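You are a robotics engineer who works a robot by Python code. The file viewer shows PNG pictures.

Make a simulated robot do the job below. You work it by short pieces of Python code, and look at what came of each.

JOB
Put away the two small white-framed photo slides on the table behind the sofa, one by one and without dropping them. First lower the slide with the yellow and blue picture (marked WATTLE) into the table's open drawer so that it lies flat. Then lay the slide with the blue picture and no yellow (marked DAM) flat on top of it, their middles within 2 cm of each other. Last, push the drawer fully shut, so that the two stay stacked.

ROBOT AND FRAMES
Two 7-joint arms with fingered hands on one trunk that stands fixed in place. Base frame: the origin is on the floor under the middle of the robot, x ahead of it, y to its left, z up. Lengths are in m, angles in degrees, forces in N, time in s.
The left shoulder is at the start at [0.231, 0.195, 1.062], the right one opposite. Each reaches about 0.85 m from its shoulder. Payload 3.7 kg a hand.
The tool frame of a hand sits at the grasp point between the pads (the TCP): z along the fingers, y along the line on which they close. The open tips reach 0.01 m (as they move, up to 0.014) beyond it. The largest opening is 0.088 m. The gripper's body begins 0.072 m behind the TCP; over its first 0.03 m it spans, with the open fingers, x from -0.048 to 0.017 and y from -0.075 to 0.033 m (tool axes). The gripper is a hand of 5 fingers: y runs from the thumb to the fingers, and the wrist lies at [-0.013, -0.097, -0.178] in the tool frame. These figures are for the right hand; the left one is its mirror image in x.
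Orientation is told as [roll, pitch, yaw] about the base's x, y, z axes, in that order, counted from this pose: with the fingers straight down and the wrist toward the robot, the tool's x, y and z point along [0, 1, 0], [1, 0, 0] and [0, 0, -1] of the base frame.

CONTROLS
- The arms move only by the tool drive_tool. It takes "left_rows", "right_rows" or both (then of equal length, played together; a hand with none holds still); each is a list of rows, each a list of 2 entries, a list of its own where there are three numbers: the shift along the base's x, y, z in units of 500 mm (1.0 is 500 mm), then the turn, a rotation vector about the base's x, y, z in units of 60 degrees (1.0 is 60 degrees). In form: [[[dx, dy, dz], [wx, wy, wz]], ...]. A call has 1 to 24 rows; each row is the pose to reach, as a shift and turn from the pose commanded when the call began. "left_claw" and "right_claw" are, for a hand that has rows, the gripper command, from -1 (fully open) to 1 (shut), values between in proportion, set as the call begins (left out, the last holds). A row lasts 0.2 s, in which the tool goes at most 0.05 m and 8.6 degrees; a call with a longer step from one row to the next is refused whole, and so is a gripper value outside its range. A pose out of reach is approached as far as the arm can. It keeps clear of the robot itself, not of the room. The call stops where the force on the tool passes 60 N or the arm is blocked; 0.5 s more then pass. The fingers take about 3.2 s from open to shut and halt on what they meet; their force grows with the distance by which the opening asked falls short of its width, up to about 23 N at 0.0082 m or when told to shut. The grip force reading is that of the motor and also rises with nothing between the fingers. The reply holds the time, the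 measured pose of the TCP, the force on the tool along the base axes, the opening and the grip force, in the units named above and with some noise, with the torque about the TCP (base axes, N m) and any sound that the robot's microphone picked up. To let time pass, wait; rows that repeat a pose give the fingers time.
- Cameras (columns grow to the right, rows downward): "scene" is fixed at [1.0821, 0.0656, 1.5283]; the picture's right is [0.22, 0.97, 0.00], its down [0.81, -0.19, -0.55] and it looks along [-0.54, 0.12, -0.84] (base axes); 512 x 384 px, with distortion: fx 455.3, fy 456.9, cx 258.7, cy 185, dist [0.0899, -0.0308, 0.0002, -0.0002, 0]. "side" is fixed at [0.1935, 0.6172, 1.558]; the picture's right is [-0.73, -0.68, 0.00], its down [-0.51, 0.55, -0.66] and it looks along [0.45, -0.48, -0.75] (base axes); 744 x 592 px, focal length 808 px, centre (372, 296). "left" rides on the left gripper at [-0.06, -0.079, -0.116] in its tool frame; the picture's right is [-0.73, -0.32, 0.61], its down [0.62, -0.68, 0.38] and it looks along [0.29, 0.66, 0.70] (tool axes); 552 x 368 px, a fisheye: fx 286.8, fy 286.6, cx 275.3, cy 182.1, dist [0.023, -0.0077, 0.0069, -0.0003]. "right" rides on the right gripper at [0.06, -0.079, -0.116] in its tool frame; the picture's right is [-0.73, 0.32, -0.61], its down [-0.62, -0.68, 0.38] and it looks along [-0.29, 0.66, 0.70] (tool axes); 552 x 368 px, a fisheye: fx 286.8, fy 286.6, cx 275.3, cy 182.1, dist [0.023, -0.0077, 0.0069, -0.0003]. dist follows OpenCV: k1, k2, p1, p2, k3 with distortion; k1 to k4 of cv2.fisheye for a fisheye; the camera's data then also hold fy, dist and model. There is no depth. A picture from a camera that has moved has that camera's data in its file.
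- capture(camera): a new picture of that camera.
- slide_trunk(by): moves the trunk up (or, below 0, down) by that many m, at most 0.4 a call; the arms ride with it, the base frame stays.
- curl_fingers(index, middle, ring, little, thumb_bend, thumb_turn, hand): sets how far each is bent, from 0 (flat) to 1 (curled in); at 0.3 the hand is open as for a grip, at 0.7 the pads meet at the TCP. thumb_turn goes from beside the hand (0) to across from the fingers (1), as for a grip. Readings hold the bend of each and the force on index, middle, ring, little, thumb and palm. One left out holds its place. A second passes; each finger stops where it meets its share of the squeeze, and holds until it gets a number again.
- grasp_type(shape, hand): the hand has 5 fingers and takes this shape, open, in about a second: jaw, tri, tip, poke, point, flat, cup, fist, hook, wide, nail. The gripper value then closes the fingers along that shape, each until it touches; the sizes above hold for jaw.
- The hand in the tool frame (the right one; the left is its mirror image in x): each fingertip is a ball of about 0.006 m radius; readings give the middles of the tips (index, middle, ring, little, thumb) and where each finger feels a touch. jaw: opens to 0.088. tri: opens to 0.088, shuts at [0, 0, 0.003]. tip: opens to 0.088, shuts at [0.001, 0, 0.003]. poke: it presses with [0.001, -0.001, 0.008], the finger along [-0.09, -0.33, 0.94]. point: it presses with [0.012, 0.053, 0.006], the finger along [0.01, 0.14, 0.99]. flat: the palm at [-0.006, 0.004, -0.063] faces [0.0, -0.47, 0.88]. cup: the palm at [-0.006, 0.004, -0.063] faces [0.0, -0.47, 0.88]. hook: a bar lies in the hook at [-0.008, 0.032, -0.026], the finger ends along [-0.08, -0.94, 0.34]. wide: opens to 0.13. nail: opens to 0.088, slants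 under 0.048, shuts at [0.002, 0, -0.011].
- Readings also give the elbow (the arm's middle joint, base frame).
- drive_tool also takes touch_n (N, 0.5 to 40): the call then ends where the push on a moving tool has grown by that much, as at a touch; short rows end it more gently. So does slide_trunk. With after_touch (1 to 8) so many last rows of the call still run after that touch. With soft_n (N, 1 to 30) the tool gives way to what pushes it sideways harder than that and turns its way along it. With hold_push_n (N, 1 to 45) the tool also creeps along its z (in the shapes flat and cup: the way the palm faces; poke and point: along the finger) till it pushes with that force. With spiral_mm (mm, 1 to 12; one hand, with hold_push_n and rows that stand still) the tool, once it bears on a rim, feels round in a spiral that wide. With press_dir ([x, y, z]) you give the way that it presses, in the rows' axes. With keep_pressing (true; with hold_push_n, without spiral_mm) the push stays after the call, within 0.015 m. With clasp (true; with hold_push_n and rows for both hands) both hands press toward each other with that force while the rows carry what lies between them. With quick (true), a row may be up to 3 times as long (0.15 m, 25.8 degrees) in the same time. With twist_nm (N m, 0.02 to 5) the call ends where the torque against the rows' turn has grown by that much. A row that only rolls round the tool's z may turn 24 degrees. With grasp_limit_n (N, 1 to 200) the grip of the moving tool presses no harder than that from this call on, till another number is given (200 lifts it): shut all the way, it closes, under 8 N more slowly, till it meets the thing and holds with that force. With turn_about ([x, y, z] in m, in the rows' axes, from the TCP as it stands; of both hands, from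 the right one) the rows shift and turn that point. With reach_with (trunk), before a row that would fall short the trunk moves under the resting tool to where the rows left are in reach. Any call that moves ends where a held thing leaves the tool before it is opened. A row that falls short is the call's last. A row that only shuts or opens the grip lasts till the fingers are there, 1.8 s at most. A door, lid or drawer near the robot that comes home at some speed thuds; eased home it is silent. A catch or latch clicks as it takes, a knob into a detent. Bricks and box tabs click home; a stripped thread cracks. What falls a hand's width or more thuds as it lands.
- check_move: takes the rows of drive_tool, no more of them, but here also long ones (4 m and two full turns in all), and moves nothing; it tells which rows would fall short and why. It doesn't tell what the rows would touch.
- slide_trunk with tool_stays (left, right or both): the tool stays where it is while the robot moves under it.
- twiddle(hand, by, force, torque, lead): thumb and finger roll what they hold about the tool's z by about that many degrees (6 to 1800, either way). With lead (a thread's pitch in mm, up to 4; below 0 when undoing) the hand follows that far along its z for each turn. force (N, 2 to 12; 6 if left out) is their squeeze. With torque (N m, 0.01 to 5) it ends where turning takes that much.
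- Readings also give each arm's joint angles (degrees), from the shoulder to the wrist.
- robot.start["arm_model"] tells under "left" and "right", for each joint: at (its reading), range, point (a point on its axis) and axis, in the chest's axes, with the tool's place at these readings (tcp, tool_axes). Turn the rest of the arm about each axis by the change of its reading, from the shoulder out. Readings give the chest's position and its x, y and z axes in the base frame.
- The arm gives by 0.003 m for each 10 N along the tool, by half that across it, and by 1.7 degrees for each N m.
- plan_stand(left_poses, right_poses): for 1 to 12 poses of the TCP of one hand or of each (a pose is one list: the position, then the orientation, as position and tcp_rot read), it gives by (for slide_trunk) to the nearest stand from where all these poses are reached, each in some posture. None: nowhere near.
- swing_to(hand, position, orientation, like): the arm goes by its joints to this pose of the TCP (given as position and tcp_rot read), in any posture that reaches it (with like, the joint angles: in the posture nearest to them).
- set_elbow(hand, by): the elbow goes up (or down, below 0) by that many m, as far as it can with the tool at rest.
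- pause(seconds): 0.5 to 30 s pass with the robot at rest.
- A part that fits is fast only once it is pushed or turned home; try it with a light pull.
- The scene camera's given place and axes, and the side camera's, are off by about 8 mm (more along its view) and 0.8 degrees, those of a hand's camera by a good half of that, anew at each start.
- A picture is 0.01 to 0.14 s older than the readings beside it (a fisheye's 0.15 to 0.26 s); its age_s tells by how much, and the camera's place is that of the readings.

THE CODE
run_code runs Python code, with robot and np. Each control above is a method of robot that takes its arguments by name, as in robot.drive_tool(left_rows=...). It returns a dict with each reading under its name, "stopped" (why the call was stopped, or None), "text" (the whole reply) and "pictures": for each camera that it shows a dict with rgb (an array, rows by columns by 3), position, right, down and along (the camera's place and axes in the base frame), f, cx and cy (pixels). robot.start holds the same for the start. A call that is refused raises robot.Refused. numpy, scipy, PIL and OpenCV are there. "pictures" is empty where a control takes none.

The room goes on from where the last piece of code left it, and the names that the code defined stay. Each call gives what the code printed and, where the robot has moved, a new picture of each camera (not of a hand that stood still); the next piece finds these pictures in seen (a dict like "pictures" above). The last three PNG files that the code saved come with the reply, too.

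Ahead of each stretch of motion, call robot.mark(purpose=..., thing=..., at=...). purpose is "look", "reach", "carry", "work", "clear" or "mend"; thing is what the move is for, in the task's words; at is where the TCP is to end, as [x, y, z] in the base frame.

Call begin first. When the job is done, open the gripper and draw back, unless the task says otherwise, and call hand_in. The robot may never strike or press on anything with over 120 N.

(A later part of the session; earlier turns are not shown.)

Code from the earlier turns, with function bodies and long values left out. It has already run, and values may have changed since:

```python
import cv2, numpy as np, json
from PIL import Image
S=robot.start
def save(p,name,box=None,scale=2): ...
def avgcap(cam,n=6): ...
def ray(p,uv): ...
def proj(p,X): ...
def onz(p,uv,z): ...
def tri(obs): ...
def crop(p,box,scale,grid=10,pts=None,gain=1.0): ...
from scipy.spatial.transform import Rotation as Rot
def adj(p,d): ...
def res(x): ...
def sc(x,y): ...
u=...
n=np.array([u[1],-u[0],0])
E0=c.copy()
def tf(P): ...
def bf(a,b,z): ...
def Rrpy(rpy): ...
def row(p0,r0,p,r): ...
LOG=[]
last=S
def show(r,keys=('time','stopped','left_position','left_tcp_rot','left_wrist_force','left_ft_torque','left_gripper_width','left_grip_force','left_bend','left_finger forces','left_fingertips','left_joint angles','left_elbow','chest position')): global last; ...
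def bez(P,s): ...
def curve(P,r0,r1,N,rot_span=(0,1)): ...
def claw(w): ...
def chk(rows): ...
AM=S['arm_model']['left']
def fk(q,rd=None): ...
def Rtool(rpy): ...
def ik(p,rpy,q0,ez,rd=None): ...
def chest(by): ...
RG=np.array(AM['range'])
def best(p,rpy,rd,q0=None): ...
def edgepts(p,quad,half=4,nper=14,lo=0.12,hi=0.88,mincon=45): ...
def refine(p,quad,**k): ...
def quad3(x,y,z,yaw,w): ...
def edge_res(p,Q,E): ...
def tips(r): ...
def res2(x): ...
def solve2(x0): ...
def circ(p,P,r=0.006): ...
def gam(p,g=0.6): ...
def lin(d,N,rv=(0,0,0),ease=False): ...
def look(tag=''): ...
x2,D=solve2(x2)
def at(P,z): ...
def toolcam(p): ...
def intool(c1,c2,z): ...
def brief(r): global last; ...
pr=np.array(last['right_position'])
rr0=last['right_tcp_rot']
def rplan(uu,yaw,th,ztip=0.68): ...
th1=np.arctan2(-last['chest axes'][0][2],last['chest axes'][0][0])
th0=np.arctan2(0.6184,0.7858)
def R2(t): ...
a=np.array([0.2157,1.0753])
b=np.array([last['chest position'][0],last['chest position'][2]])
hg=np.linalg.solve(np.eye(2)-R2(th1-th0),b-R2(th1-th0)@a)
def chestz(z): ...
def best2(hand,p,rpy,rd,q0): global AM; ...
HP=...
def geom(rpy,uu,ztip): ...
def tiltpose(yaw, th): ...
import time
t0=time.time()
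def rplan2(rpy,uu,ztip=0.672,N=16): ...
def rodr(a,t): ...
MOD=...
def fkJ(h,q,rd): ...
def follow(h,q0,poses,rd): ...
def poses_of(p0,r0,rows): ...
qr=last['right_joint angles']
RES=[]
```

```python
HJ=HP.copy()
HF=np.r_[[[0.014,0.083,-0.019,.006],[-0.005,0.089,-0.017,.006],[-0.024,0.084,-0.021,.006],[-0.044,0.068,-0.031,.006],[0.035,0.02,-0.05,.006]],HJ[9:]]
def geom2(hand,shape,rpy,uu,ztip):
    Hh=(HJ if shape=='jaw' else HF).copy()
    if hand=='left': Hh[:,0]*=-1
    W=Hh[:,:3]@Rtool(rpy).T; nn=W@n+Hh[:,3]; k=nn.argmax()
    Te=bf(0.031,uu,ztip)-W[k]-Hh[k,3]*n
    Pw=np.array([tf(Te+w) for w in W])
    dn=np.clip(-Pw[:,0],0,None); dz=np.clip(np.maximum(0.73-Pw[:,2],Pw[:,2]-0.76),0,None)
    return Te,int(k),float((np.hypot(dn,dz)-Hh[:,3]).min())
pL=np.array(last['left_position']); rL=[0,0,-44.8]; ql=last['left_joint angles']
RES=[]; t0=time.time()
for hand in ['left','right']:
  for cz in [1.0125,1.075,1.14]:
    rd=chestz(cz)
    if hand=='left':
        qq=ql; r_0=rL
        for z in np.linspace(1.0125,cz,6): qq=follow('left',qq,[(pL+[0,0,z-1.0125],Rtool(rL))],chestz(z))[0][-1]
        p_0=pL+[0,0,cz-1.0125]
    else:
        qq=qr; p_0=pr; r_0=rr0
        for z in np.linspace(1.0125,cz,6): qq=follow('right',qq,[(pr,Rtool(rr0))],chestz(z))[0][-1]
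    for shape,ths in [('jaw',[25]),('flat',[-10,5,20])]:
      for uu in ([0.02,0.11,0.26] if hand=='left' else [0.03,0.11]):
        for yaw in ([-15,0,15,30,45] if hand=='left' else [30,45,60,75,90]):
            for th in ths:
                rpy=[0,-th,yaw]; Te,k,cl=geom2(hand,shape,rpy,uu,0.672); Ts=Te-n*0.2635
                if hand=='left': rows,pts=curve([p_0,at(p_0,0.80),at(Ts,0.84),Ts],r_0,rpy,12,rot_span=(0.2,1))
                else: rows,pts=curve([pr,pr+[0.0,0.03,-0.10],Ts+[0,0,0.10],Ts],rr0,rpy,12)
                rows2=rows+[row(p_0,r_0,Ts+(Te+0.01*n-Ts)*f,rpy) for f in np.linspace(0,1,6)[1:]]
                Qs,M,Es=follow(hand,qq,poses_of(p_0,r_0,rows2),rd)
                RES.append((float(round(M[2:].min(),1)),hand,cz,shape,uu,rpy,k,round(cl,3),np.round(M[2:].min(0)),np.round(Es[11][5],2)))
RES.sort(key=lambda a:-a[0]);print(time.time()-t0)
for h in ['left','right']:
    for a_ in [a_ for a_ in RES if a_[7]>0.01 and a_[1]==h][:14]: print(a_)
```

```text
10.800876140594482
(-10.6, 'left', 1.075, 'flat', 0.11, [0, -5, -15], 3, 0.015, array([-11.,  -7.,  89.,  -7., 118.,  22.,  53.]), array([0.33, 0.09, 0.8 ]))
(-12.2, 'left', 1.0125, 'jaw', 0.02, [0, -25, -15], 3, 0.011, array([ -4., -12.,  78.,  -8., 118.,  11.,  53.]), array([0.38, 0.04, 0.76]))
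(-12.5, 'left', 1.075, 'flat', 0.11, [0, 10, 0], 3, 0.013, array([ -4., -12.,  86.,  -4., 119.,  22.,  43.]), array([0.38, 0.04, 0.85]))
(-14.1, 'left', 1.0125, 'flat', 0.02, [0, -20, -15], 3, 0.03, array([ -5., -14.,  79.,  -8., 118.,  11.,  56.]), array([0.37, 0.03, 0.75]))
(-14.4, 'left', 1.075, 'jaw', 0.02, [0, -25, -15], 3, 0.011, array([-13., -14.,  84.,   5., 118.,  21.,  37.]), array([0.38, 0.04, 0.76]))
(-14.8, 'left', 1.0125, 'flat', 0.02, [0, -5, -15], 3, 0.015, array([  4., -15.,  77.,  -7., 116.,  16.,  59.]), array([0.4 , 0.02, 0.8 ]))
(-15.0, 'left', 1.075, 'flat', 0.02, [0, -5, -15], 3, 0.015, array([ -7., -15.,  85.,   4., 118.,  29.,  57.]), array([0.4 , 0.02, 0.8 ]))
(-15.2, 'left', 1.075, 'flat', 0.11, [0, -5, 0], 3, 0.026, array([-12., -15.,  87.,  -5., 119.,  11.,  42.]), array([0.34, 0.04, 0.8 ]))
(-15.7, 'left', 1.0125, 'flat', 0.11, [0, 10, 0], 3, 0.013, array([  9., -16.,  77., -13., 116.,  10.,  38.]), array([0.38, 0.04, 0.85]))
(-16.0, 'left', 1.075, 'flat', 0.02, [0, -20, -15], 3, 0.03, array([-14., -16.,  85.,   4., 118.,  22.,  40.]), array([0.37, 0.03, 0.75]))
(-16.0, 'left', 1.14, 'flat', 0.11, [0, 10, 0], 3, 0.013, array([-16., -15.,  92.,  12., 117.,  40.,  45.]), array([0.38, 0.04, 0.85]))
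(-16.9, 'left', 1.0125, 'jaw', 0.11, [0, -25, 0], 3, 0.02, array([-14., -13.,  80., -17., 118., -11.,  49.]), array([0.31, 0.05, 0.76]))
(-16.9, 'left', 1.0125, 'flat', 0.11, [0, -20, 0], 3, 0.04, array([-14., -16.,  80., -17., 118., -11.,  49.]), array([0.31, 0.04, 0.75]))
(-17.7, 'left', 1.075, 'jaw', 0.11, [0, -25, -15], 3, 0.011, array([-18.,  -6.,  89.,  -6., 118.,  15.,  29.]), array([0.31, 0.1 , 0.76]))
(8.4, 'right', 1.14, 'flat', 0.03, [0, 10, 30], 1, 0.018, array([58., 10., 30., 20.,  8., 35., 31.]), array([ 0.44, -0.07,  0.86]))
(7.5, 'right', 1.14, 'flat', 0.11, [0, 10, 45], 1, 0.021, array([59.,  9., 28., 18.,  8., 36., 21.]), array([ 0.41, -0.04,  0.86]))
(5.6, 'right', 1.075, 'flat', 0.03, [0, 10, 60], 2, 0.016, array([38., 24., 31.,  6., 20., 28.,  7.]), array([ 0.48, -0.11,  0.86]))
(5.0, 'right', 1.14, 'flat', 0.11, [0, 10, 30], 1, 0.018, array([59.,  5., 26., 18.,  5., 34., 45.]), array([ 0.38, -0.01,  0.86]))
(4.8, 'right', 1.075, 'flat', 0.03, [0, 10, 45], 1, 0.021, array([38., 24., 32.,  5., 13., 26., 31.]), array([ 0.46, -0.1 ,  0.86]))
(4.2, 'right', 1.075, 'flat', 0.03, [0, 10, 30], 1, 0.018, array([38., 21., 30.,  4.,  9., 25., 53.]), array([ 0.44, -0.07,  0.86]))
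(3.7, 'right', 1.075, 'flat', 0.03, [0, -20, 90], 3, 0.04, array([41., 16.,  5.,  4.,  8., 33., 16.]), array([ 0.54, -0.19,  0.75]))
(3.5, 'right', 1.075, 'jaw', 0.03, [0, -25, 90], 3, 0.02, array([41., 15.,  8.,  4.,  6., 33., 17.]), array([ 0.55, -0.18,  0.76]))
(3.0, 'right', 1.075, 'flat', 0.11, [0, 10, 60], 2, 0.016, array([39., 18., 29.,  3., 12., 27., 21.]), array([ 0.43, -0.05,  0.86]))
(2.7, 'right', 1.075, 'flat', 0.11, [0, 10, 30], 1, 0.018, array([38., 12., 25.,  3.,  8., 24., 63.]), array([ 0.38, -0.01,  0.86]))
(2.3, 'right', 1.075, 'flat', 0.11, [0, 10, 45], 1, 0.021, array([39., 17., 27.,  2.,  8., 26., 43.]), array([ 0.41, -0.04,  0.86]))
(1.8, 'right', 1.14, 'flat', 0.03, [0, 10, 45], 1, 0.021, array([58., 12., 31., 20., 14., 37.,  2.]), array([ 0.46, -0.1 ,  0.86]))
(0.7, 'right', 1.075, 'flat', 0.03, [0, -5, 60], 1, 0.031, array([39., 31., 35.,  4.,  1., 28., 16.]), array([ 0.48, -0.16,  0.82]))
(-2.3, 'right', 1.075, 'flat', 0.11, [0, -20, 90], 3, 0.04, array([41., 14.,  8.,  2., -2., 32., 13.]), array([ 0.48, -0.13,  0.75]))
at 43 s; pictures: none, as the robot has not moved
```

```python
RES=[]; t0=time.time()
for cz in [1.10,1.12,1.14]:
    rd=chestz(cz); qq=qr
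    for z in np.linspace(1.0125,cz,6): Qs,M,_=follow('right',qq,[(pr,Rtool(rr0))],chestz(z)); qq=Qs[-1]
    print(cz,np.round(qq))
    for uu in [0.08,0.12]:
        for yaw in [30,37,45,52]:
            for pit in [0,5,10]:
                for rl in [0,10,20]:
                    rpy=[rl,pit,yaw]; Te,k,cl=geom2('right','flat',rpy,uu,0.675); Ts=Te-n*0.2635
                    rows,pts=curve([pr,pr+[-0.03,0.0,-0.10],Ts+[0,0,0.10],Ts],rr0,rpy,12)
                    rows2=rows+[row(pr,rr0,Ts+(Te+0.01*n-Ts)*f,rpy) for f in np.linspace(0,1,6)[1:]]
                    Qs,M,Es=follow('right',qq,poses_of(pr,rr0,rows2),rd)
                    RES.append((float(round(M[2:].min(),1)),cz,uu,rpy,k,round(cl,3),np.round(M[2:].min(0)),np.round(Qs[11]),np.round(Qs[-1])))
RES.sort(key=lambda a:-a[0]);print(time.time()-t0)
for a_ in RES[:16]: print(a_)
for cz in [1.12,1.14]:
    qq=ql
    for z in np.linspace(1.0125,cz,6): qq=follow('left',qq,[(pL+[0,0,z-1.0125],Rtool(rL))],chestz(z))[0][-1]
    p_0=pL+[0,0,cz-1.0125]; print(cz,np.round(qq))
    TL=bf(-0.09,0.36,0.92)
    rows,pts=curve([p_0,p_0+[0,0,0.09],TL],rL,[0,0,-35],10); Qs,M,Es=follow('left',qq,poses_of(p_0,rL,rows),chestz(cz)); print(TL,np.round(Qs[-1]),M.min(0),Es[-1][3])
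```

```text
1.1 [ 127.   40.  -91.  133. -123.   91.  -87.]
1.12 [ 121.   40.  -93.  130. -127.   88.  -89.]
1.14 [ 115.   39.  -95.  125. -130.   84.  -91.]
7.90982723236084
(12.3, 1.14, 0.08, [20, 10, 37], 1, 0.019, array([59., 14., 36., 16., 16., 38., 12.]), array([  86.,   37., -110.,  113., -146.,   39., -109.]), array([  91.,   -9., -106.,   42.,  -87.,   33., -160.]))
(11.1, 1.14, 0.08, [10, 10, 37], 1, 0.019, array([59., 12., 34., 16., 11., 36., 23.]), array([  88.,   33., -113.,  115., -153.,   49., -106.]), array([  91.,  -11., -107.,   44., -104.,   37., -149.]))
(11.0, 1.14, 0.08, [20, 10, 30], 0, 0.022, array([59., 14., 38., 16., 11., 37., 24.]), array([  83.,   37., -108.,  112., -152.,   41., -101.]), array([  89.,   -9., -106.,   42.,  -96.,   32., -148.]))
(10.9, 1.14, 0.12, [20, 10, 37], 1, 0.019, array([60., 12., 37., 15., 11., 37., 23.]), array([  84.,   33., -110.,  115., -152.,   44., -103.]), array([  90.,  -11., -107.,   46.,  -96.,   33., -149.]))
(10.8, 1.12, 0.08, [10, 10, 45], 1, 0.02, array([53., 17., 34., 11., 15., 33., 18.]), array([  95.,   36., -113.,  120., -148.,   48., -115.]), array([  99.,   -6., -108.,   54., -101.,   38., -154.]))
(10.8, 1.12, 0.08, [0, 10, 52], 1, 0.019, array([53., 16., 30., 11., 13., 33., 13.]), array([  98.,   34., -117.,  120., -151.,   52., -121.]), array([ 101.,   -7., -111.,   55., -105.,   39., -159.]))
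(10.4, 1.12, 0.08, [20, 10, 37], 1, 0.019, array([54., 19., 38., 10., 14., 34., 27.]), array([  90.,   38., -109.,  120., -149.,   43., -107.]), array([  98.,   -4., -106.,   56.,  -99.,   34., -145.]))
(10.2, 1.14, 0.12, [10, 10, 45], 1, 0.02, array([59., 10., 33., 15., 12., 37., 14.]), array([  89.,   30., -114.,  116., -151.,   48., -111.]), array([  92.,  -13., -109.,   44.,  -98.,   36., -158.]))
(10.1, 1.12, 0.12, [10, 10, 52], 1, 0.019, array([53., 14., 33., 10., 16., 34., 10.]), array([  96.,   32., -114.,  120., -147.,   47., -119.]), array([  99.,   -9., -109.,   54.,  -96.,   38., -162.]))
(10.0, 1.12, 0.08, [10, 10, 37], 1, 0.019, array([53., 17., 34., 10., 10., 32., 35.]), array([  93.,   34., -113.,  121., -154.,   54., -104.]), array([  98.,   -6., -107.,   57., -112.,   40., -137.]))
(10.0, 1.14, 0.08, [0, 10, 45], 1, 0.02, array([58., 11., 30., 16., 10., 36., 15.]), array([  92.,   30., -117.,  115., -154.,   53., -113.]), array([  93.,  -12., -111.,   44., -106.,   39., -157.]))
(9.9, 1.12, 0.12, [20, 10, 45], 1, 0.021, array([54., 16., 36., 10., 16., 34., 16.]), array([  92.,   35., -111.,  119., -146.,   42., -112.]), array([  98.,   -7., -107.,   54.,  -91.,   34., -156.]))
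(9.5, 1.12, 0.08, [20, 10, 30], 0, 0.022, array([54., 19., 39., 11.,  9., 33., 39.]), array([  88.,   39., -108.,  119., -154.,   46.,  -99.]), array([  96.,   -4., -105.,   56., -108.,   34., -133.]))
(9.4, 1.12, 0.12, [10, 10, 45], 1, 0.02, array([53., 15., 33.,  9., 11., 33., 26.]), array([  94.,   31., -114.,  122., -153.,   53., -109.]), array([  99.,   -8., -108.,   57., -107.,   39., -146.]))
(9.3, 1.12, 0.12, [0, 10, 52], 1, 0.019, array([53., 13., 29., 10.,  9., 32., 20.]), array([  98.,   28., -118.,  122., -155.,   57., -115.]), array([ 100.,  -10., -111.,   57., -111.,   41., -152.]))
(9.1, 1.12, 0.08, [0, 10, 45], 1, 0.02, array([53., 15., 30., 10.,  9., 32., 26.]), array([  98.,   31., -117.,  122., -155.,   58., -111.]), array([ 100.,   -8., -110.,   57., -114.,   42., -146.]))
1.12 [-54. 134.  46. 107.  48. -18.  47.]
[0.4403 0.3544 0.92  ] [ -6.  53.  54. 138.  88. -84. -15.] [ 13.7954  13.0151  92.8489   5.7519  76.2323  31.1345 124.8937] [0.1017 0.4755 0.9521]
1.14 [-56. 138.  42. 102.  53. -14.  45.]
[0.4403 0.3544 0.92  ] [ 51. 120. -53. 135. 114. -20. -28.] [ 11.2751   8.8774  94.4624   8.9794  49.5359  90.4687 126.7788] [0.1234 0.4958 1.27  ]
at 43 s; pictures: none, as the robot has not moved
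```

```python
robot.mark(purpose='clear',thing='slide with the blue picture and no yellow (DAM)',at=[0.638,0.149,0.745])
r=robot.slide_trunk(by=0.11,tool_stays='right'); show(r); print(r['right_position'],r['right_tcp_rot'],r['right_joint angles'])
G14={c:avgcap(c,3) for c in ['left','scene','right']}
crop(gam(G14['left']),(270,150,450,320),5).save('a.png'); crop(gam(G14['scene']),(210,205,275,270),11).save('b.png'); crop(gam(G14['right']),(10,130,90,205),10).save('c.png')
```

```text
time: 44.9
left_position: [0.6392, 0.149, 0.744]
left_tcp_rot: [0.0, 0.1, -44.8]
left_wrist_force: [1.1, 0.2, 0.1]
left_ft_torque: [0.0, -0.01, -0.02]
left_gripper_width: 0.0506
left_grip_force: 0.1
left_shape: nail
left_bend: [0.52, 0.93, 0.95, 0.96, 0.38, 1.0]
left_finger forces: [0.1, 0.1, 0.0, 0.0, 0.0, 0.0]
left_fingertips: [[-0.0008, 0.0326, -0.009], [0.0065, -0.0024, -0.0402], [0.0204, -0.0062, -0.0457], [0.0315, -0.0065, -0.0519], [0.0007, -0.0334, -0.0093]]
left_joint angles: [-51.9, 136.9, 40.7, 106.1, 41.2, -15.2, 56.1]
left_elbow: [0.4463, 0.4085, 1.1356]
trunk travel left (down, up): [-0.139, 0.276]
chest position: [0.1749, 0.0003, 1.1242]
[0.5939, -0.0665, 0.9282] [0.0, 0.2, 0.2] [110.0, 39.6, -82.6, 129.6, -131.0, 94.1, -94.0]
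at 45 s; pictures: scene, left, side, a.png, b.png, c.png
```

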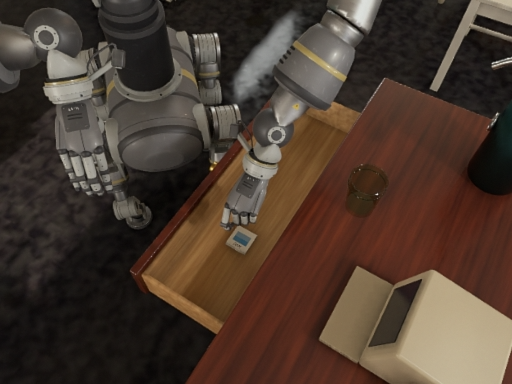

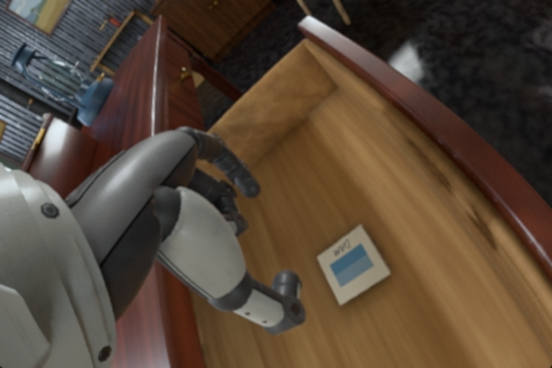

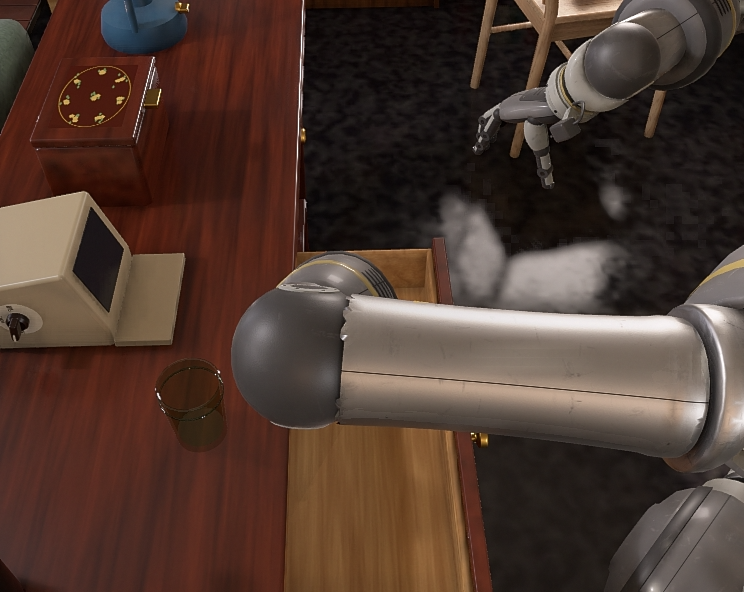

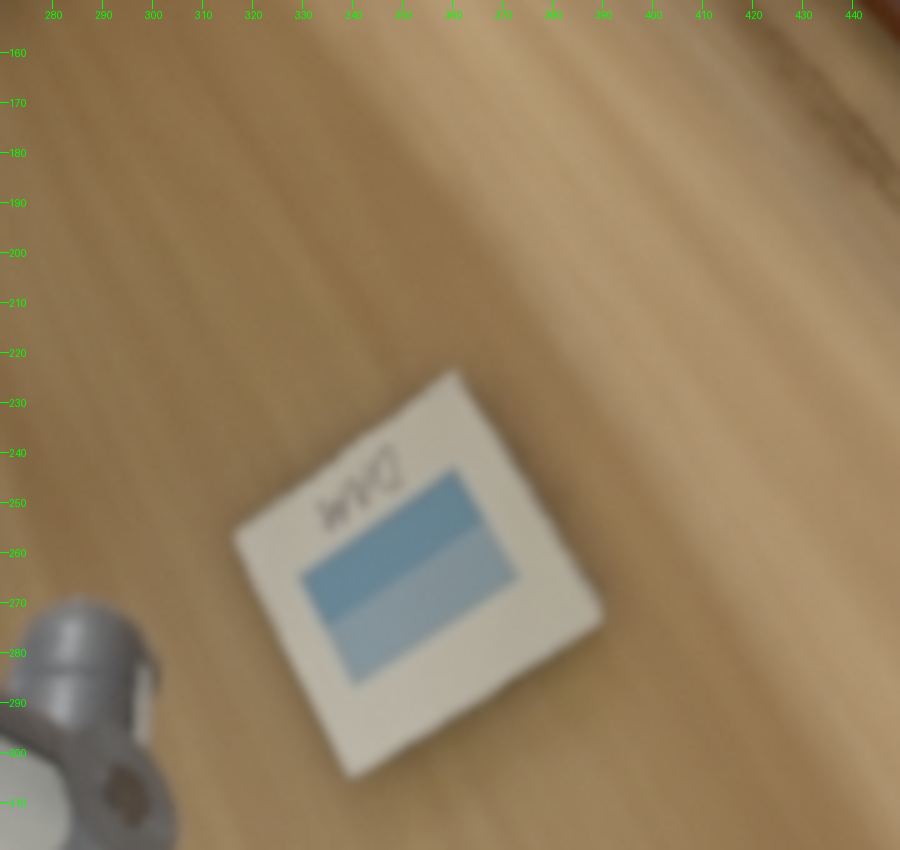

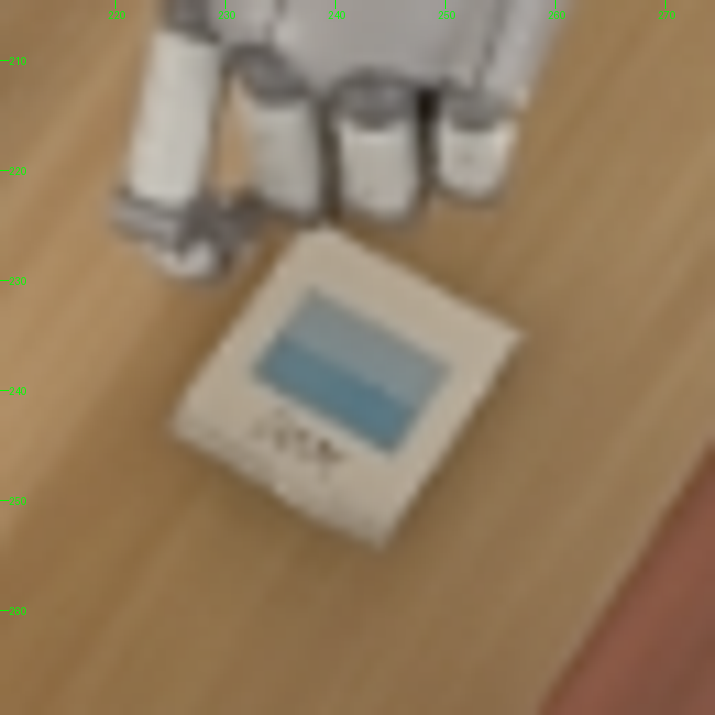

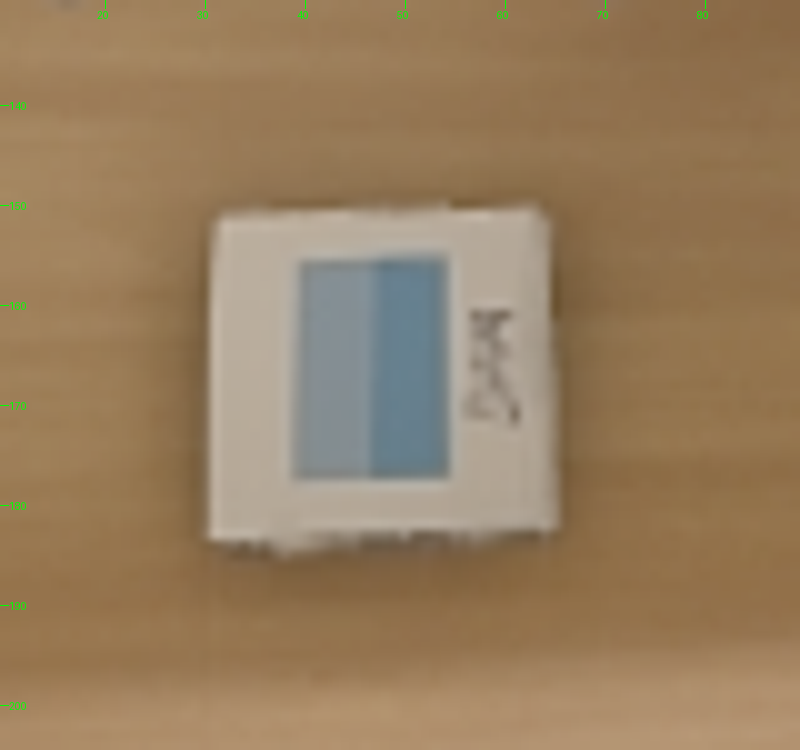

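```python
pr=np.array([0.594,-0.0665,0.928]); rr0=[0,0.15,0.1]; pL=np.array([0.6385,0.149,0.7445])
TL=bf(-0.075,0.33,0.885); rTL=[0,0,-35]
NR=16
lrows,lpts=curve([pL,pL+[0,0,0.07],TL],rL,rTL,12); lrows=lrows+[lrows[-1]]*(NR-12)
def rplan3(rpy,uu):
    Te,k,cl=geom2('right','flat',rpy,uu,0.675); Ts=Te-n*0.2635
    rows,pts=curve([pr,pr+[-0.05,-0.005,-0.07],Ts+[0,0,0.07]-0.015*n,Ts],rr0,rpy,NR)
    dmin=9
    for p,Rt in poses_of(pr,rr0,rows):
        Pw=np.array([tf(p+Rt@h[:3]) for h in HF]); dmin=min(dmin,(np.hypot(np.clip(-0.2125-Pw[:,0],0,None),np.clip(Pw[:,2]-0.73,0,None))-HF[:,3]).min())
    return rows,Ts,Te,cl,dmin
for uu,rpy in [(0.10,[10,10,45]),(0.10,[0,10,48]),(0.10,[5,5,50]),(0.10,[10,5,48]),(0.08,[0,8,48])]:
    rows,Ts,Te,cl,dmin=rplan3(rpy,uu)
    rows2=rows+[row(pr,rr0,Ts+(Te+0.015*n-Ts)*f,rpy) for f in np.linspace(0,1,9)[1:]]
    print(uu,rpy,round(cl,3),round(dmin,3),[l for l in robot.check_move(right_rows=rows2,left_rows=lrows+[lrows[-1]]*8)['text'].split('\n') if 'fingertips' not in l])
```

```text
0.1 [10, 10, 45] 0.02 0.02 ['every row is in reach']
0.1 [0, 10, 48] 0.02 0.02 ['every row is in reach']
0.1 [5, 5, 50] 0.025 0.02 ['every row is in reach']
0.1 [10, 5, 48] 0.025 0.02 ['every row is in reach']
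0.08 [0, 8, 48] 0.022 0.02 ['every row is in reach']
at 45 s; pictures: scene, side
```

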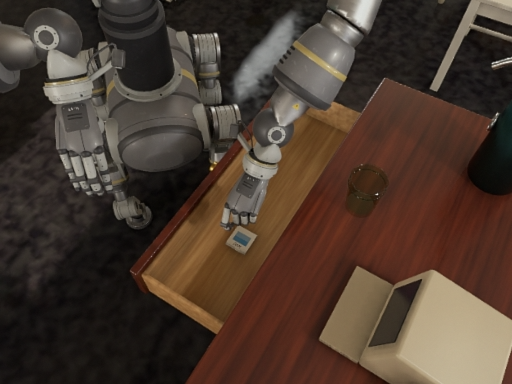

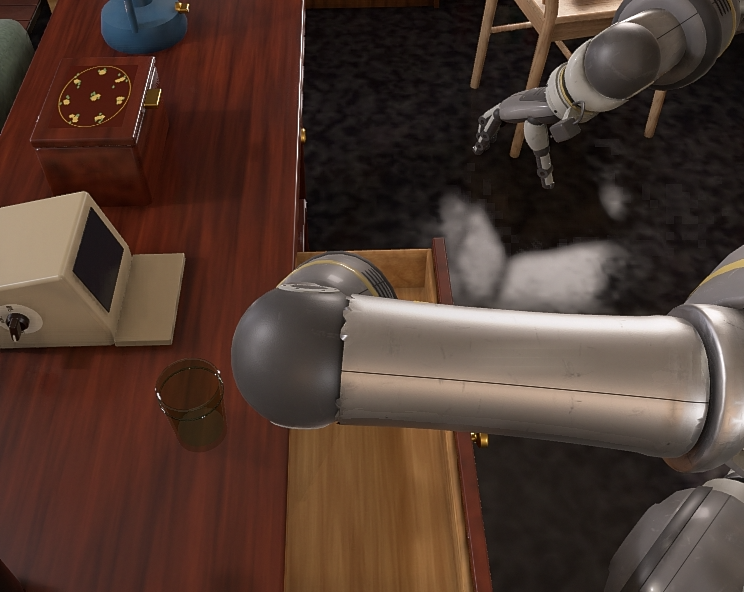

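```python
rpyP=[10,5,48]
rows,Ts,Te,cl,dmin=rplan3(rpyP,0.10)
robot.mark(purpose='reach',thing="the table's open drawer",at=[float(v) for v in Ts])
r=robot.grasp_type(shape='flat',hand='right'); print(r['right_fingertips'])
HF[:5,:3]=np.array(r['right_fingertips'])
rows,Ts,Te,cl,dmin=rplan3(rpyP,0.10); print(Ts,Te,cl,dmin)
def showr(r):
    global last
    last=r; LOG.append(r); print('\n'.join(l for l in r['text'].split('\n') if (not l.startswith('left_') or l.startswith('left_position')) and not l.startswith('chest')))
if dmin>0.015 and cl>0.012:
    r=robot.drive_tool(right_rows=rows,left_rows=lrows,left_claw=-1); showr(r)
```

```text
[[0.0091, 0.0783, -0.0171], [-0.0097, 0.0853, -0.0121], [-0.0275, 0.0777, -0.0155], [-0.0448, 0.0599, -0.0262], [0.0413, 0.0439, -0.038]]
[0.4534 0.0097 0.6722] [0.6395 0.1963 0.6722] 0.01713743675468106 0.020000000000000025
time: 49.4
left_position: [0.4735, 0.3443, 0.8853]
right_position: [0.4515, 0.011, 0.6722]
right_tcp_rot: [9.9, 4.7, 48.0]
right_wrist_force: [-0.4, 0.2, -0.2]
right_ft_torque: [-0.01, 0.0, 0.01]
right_gripper_width: 0.0804
right_grip_force: 0.0
right_shape: flat
right_bend: [0.0, 0.0, 0.0, 0.01, 0.7, 0.0]
right_finger forces: [0.1, 0.0, 0.1, 0.0, 0.0, 0.1]
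right_fingertips: [[0.0098, 0.0815, -0.021], [-0.009, 0.0897, -0.0158], [-0.027, 0.0818, -0.0208], [-0.0457, 0.0638, -0.03], [0.0343, 0.0476, -0.0402]]
right_joint angles: [85.5, 36.7, -106.5, 120.1, -155.2, 47.7, -120.0]
right_elbow: [0.4227, -0.3695, 0.9516]
left joints allow a turn about the tool's z of: [250.0, -30.0]
right joints allow a turn about the tool's z of: [360.0, -40.0]
trunk travel left (down, up): [-0.139, 0.276]
at 49 s; pictures: scene, right, left, side
```

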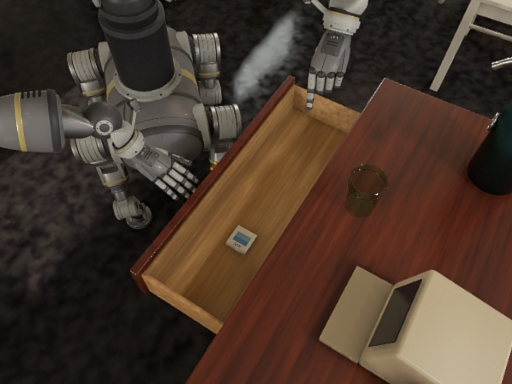

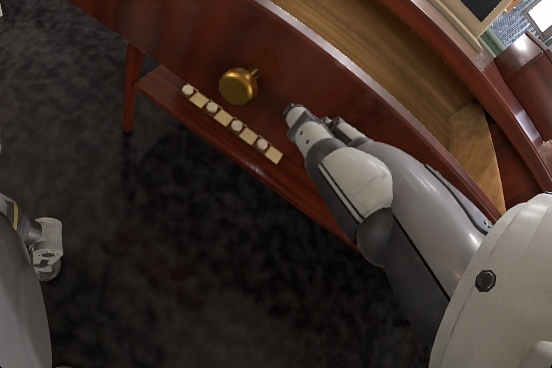

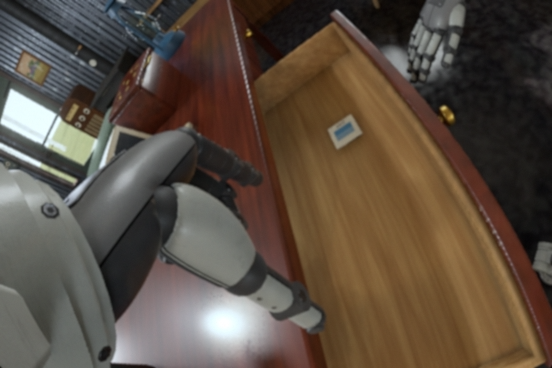

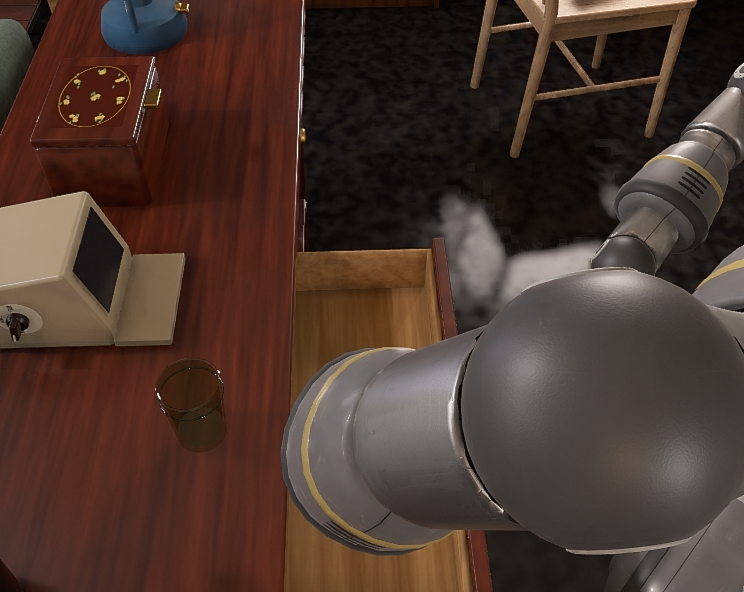

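```python
def rtips(r): return np.array([tf(q) for q in np.array(r['right_position'])+np.array(r['right_fingertips'])@Rtool(r['right_tcp_rot']).T])
tp=rtips(last); print(tp)
dist=0.005-(tp[:,0].max()+0.006); print(dist)
rows=lin(n*dist+[0,0,-0.003],24,ease=True)
t=robot.check_move(right_rows=rows[1:]+lin(n*(dist+0.045)+[0,0,-0.003],1))['text'].split('\n')[0];print(t)
if 'every row is in reach' in t:
    robot.mark(purpose='work',thing="the table's open drawer",at=[float(v) for v in np.array(last['right_position'])+n*(dist+0.026)+[0,0,-0.003]])
    r=robot.drive_tool(right_rows=rows); showr(r); print(rtips(r))
```

```text
[[-0.2426  0.1199  0.6878]
 [-0.2342  0.1026  0.6788]
 [-0.241   0.0837  0.6813]
 [-0.2574  0.0628  0.6886]
 [-0.2755  0.139   0.7136]]
0.23324996990934208
every row is in reach
time: 54.7
left_position: [0.4732, 0.3442, 0.8856]
right_position: [0.6162, 0.1749, 0.6669]
right_tcp_rot: [9.9, 5.1, 48.2]
right_wrist_force: [-3.7, -2.8, -0.6]
right_ft_torque: [-0.08, 0.08, 0.03]
right_gripper_width: 0.0804
right_grip_force: 0.0
right_shape: flat
right_bend: [0.0, 0.0, 0.0, 0.01, 0.7, 0.0]
right_finger forces: [0.1, 5.4, 0.0, 0.0, 0.0, 0.0]
right_fingertips: [[0.0098, 0.0815, -0.021], [-0.0087, 0.0899, -0.021], [-0.027, 0.0818, -0.0208], [-0.0457, 0.0638, -0.03], [0.0343, 0.0476, -0.0402]]
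right_touch: [-, [-0.0132, 0.0962, -0.019], -, -, -]
right_joint angles: [94.0, 2.4, -103.8, 70.2, -120.4, 36.8, -143.2]
right_elbow: [0.4914, -0.1831, 0.9655]
right joints allow a turn about the tool's z of: [90.0, -10.0]
trunk travel left (down, up): [-0.139, 0.276]
[[-0.0102  0.1192  0.6819]
 [-0.0011  0.1015  0.678 ]
 [-0.0085  0.083   0.6754]
 [-0.0248  0.0621  0.6828]
 [-0.043   0.1383  0.708 ]]
at 55 s; pictures: scene, right, side
```

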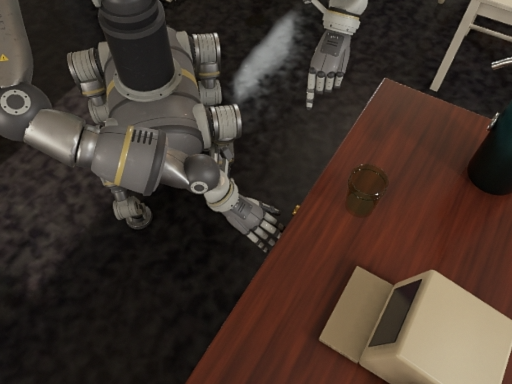

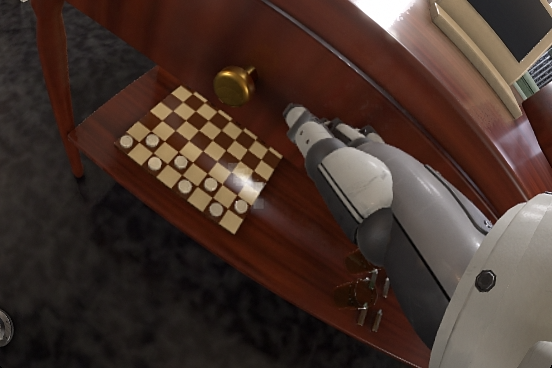

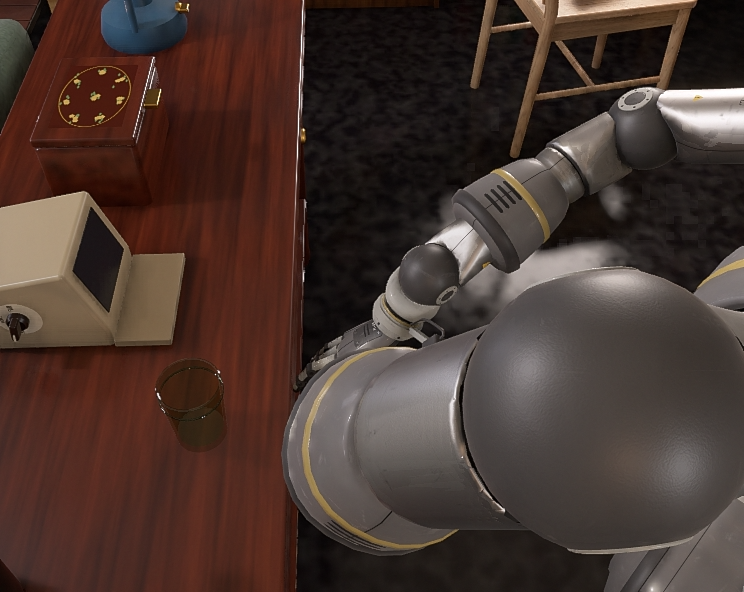

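```python
rows=lin(n*0.042,16)
t=robot.check_move(right_rows=rows)['text'].split('\n')[0];print(t)
r=robot.drive_tool(right_rows=rows,touch_n=7); showr(r); print(rtips(r))
G15={c:avgcap(c,3) for c in ['left','side','right']}
save(gam(G15['right'],0.7),'a.png',None,2.4); crop(gam(G15['left']),(200,0,400,368),3.5,20).save('b.png'); crop(gam(G15['side']),(260,100,420,420),3.5,20).save('c.png')
```

```text
every row is in reach
time: 57.0
left_position: [0.4733, 0.3442, 0.8855]
right_position: [0.6293, 0.1877, 0.6688]
right_tcp_rot: [9.9, 4.9, 48.0]
right_wrist_force: [-0.8, -2.2, 0.1]
right_ft_torque: [-0.05, 0.03, -0.07]
right_gripper_width: 0.0804
right_grip_force: 0.0
right_shape: flat
right_bend: [0.0, 0.0, 0.0, 0.01, 0.7, 0.0]
right_finger forces: [0.0, 3.1, 0.0, 0.0, 0.0, 0.1]
right_fingertips: [[0.0098, 0.0815, -0.021], [-0.0097, 0.0907, -0.0174], [-0.027, 0.0818, -0.0208], [-0.0457, 0.0638, -0.03], [0.0343, 0.0476, -0.0402]]
right_touch: [-, [-0.0126, 0.096, -0.015], -, -, -]
right_joint angles: [94.0, -0.8, -103.2, 64.5, -116.8, 35.9, -147.2]
right_elbow: [0.4892, -0.1593, 0.9685]
right joints allow a turn about the tool's z of: [80.0, -10.0]
trunk travel left (down, up): [-0.14, 0.276]
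heard: thud
stopped in row 9 (right hand): the force on the tool changed by as much as was asked; the commanded pose now lies on the row's line, as far along as the tool got
[[ 0.0081  0.1187  0.6841]
 [ 0.0176  0.1006  0.6765]
 [ 0.0097  0.0825  0.6776]
 [-0.0067  0.0616  0.685 ]
 [-0.0247  0.1379  0.7101]]
at 57 s; pictures: scene, right, side, a.png, b.png, c.png
```

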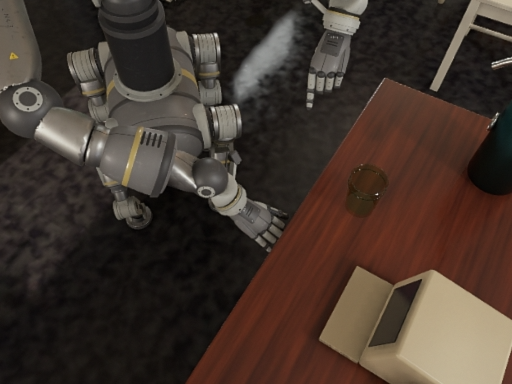

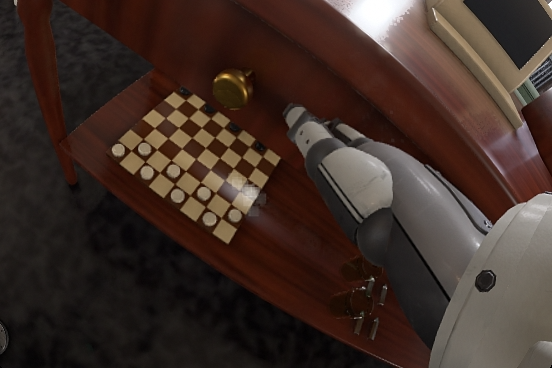

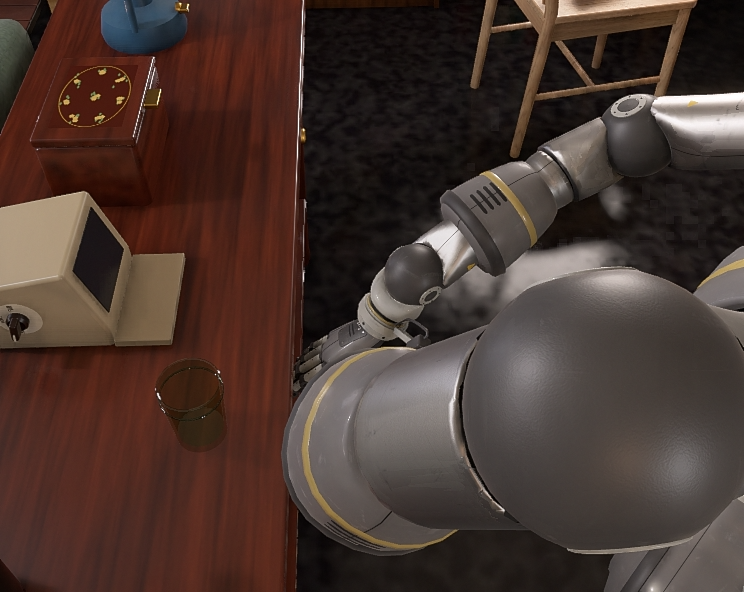

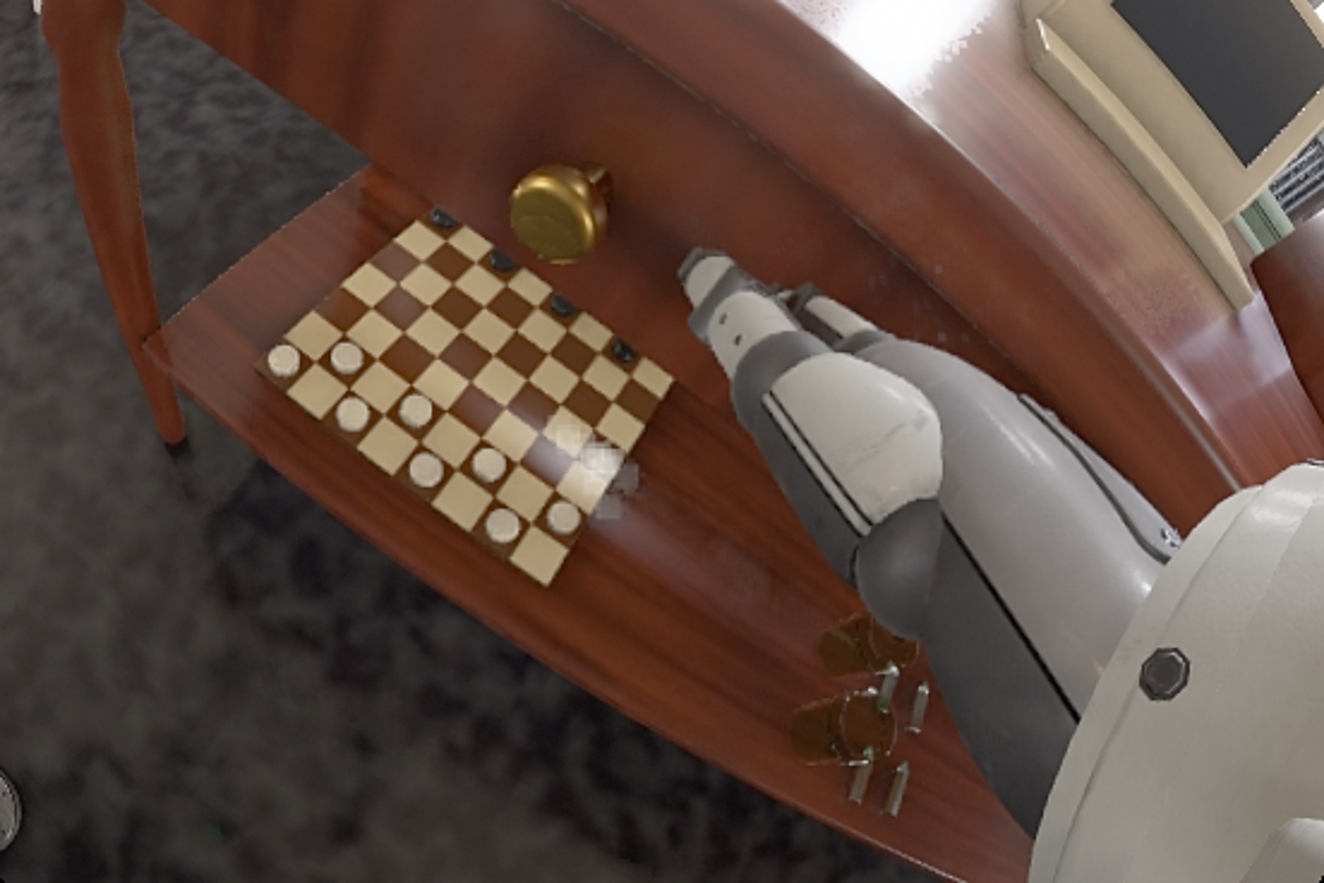

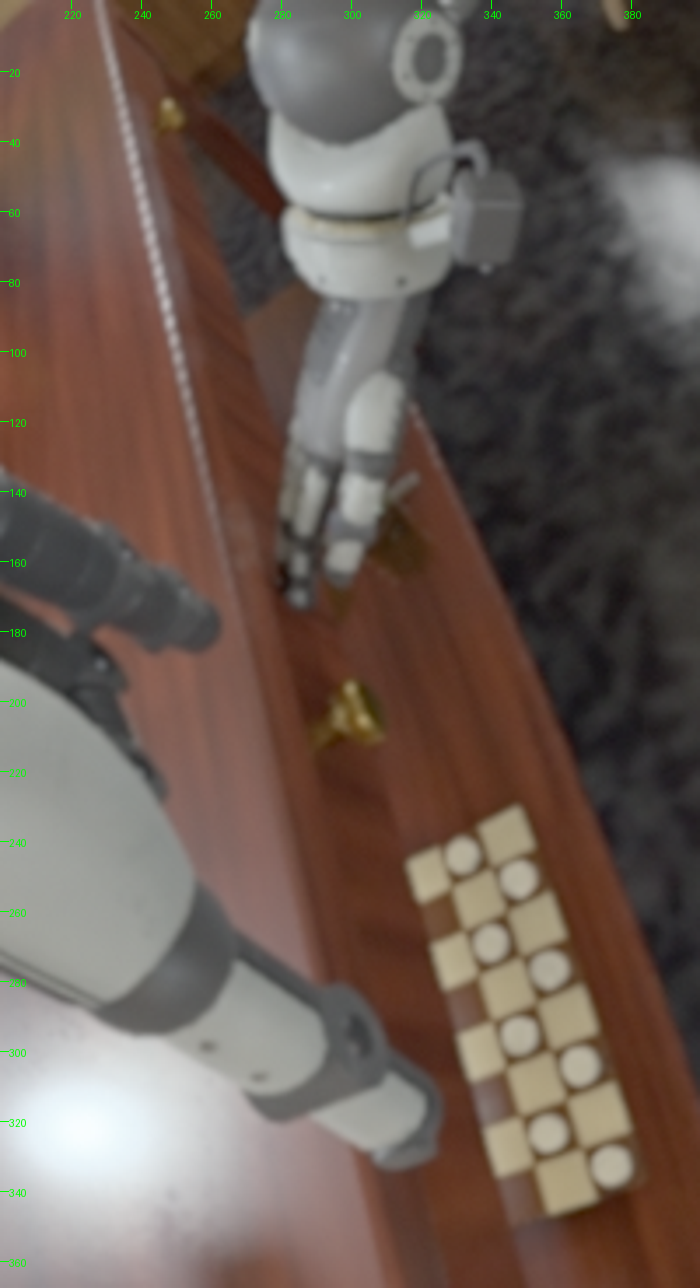

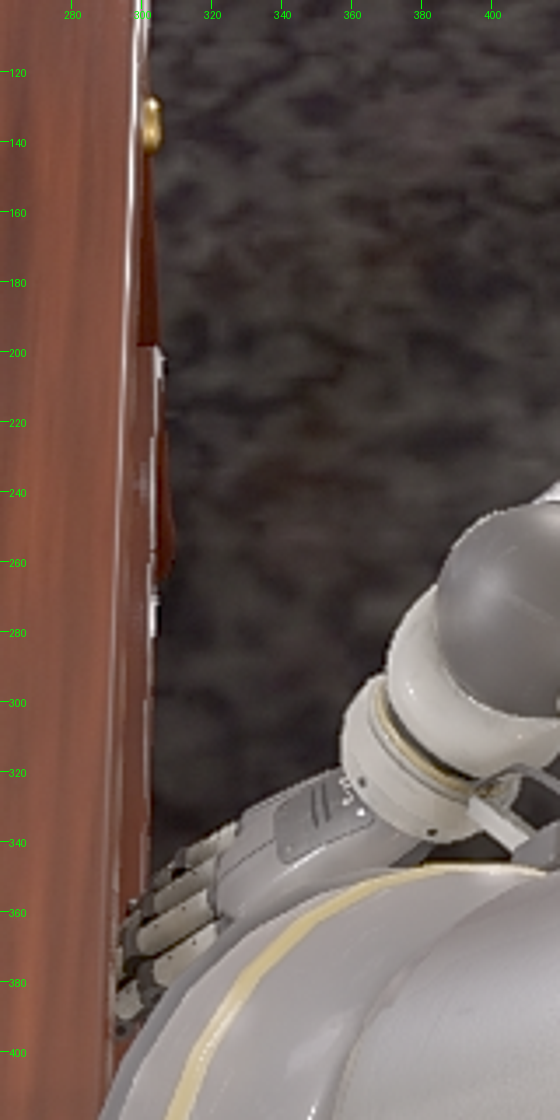

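```python
Lp=avgcap('left',10); cl_=adj(Lp,D['left'])
for z in [0.672,0.678]: print('knobs',tf(onz(cl_,(249,32.5),z)),tf(onz(cl_,(303.5,203),z)))
# top-down rectification at the height of the fronts' lower edge
def rect(p,z,nr=(-0.04,0.10),ur=(-0.55,0.42),res=0.0007):
    ns=np.arange(nr[1],nr[0],-res/2); us=np.arange(ur[0],ur[1],res)
    NN,UU=np.meshgrid(ns,us,indexing='ij'); P=E0[None,:]+NN.reshape(-1,1)*n+UU.reshape(-1,1)*u; P[:,2]=z
    uv=proj(p,P).astype(np.float32).reshape(len(ns),len(us),2)
    return cv2.remap(np.clip(p['rgb']*2.6,0,255).astype(np.uint8),uv[...,0],uv[...,1],cv2.INTER_CUBIC)
Image.fromarray(rect(cl_,0.625)).save('a.png')
crop(Lp,(235,20,345,280),5,20,gain=2.6).save('b.png')
```

```text
knobs [-0.0019 -0.4262  0.672 ] [-0.0019  0.1833  0.672 ]
knobs [-0.0045 -0.4115  0.678 ] [-0.0045  0.1871  0.678 ]
at 57 s; pictures: a.png, b.png
```

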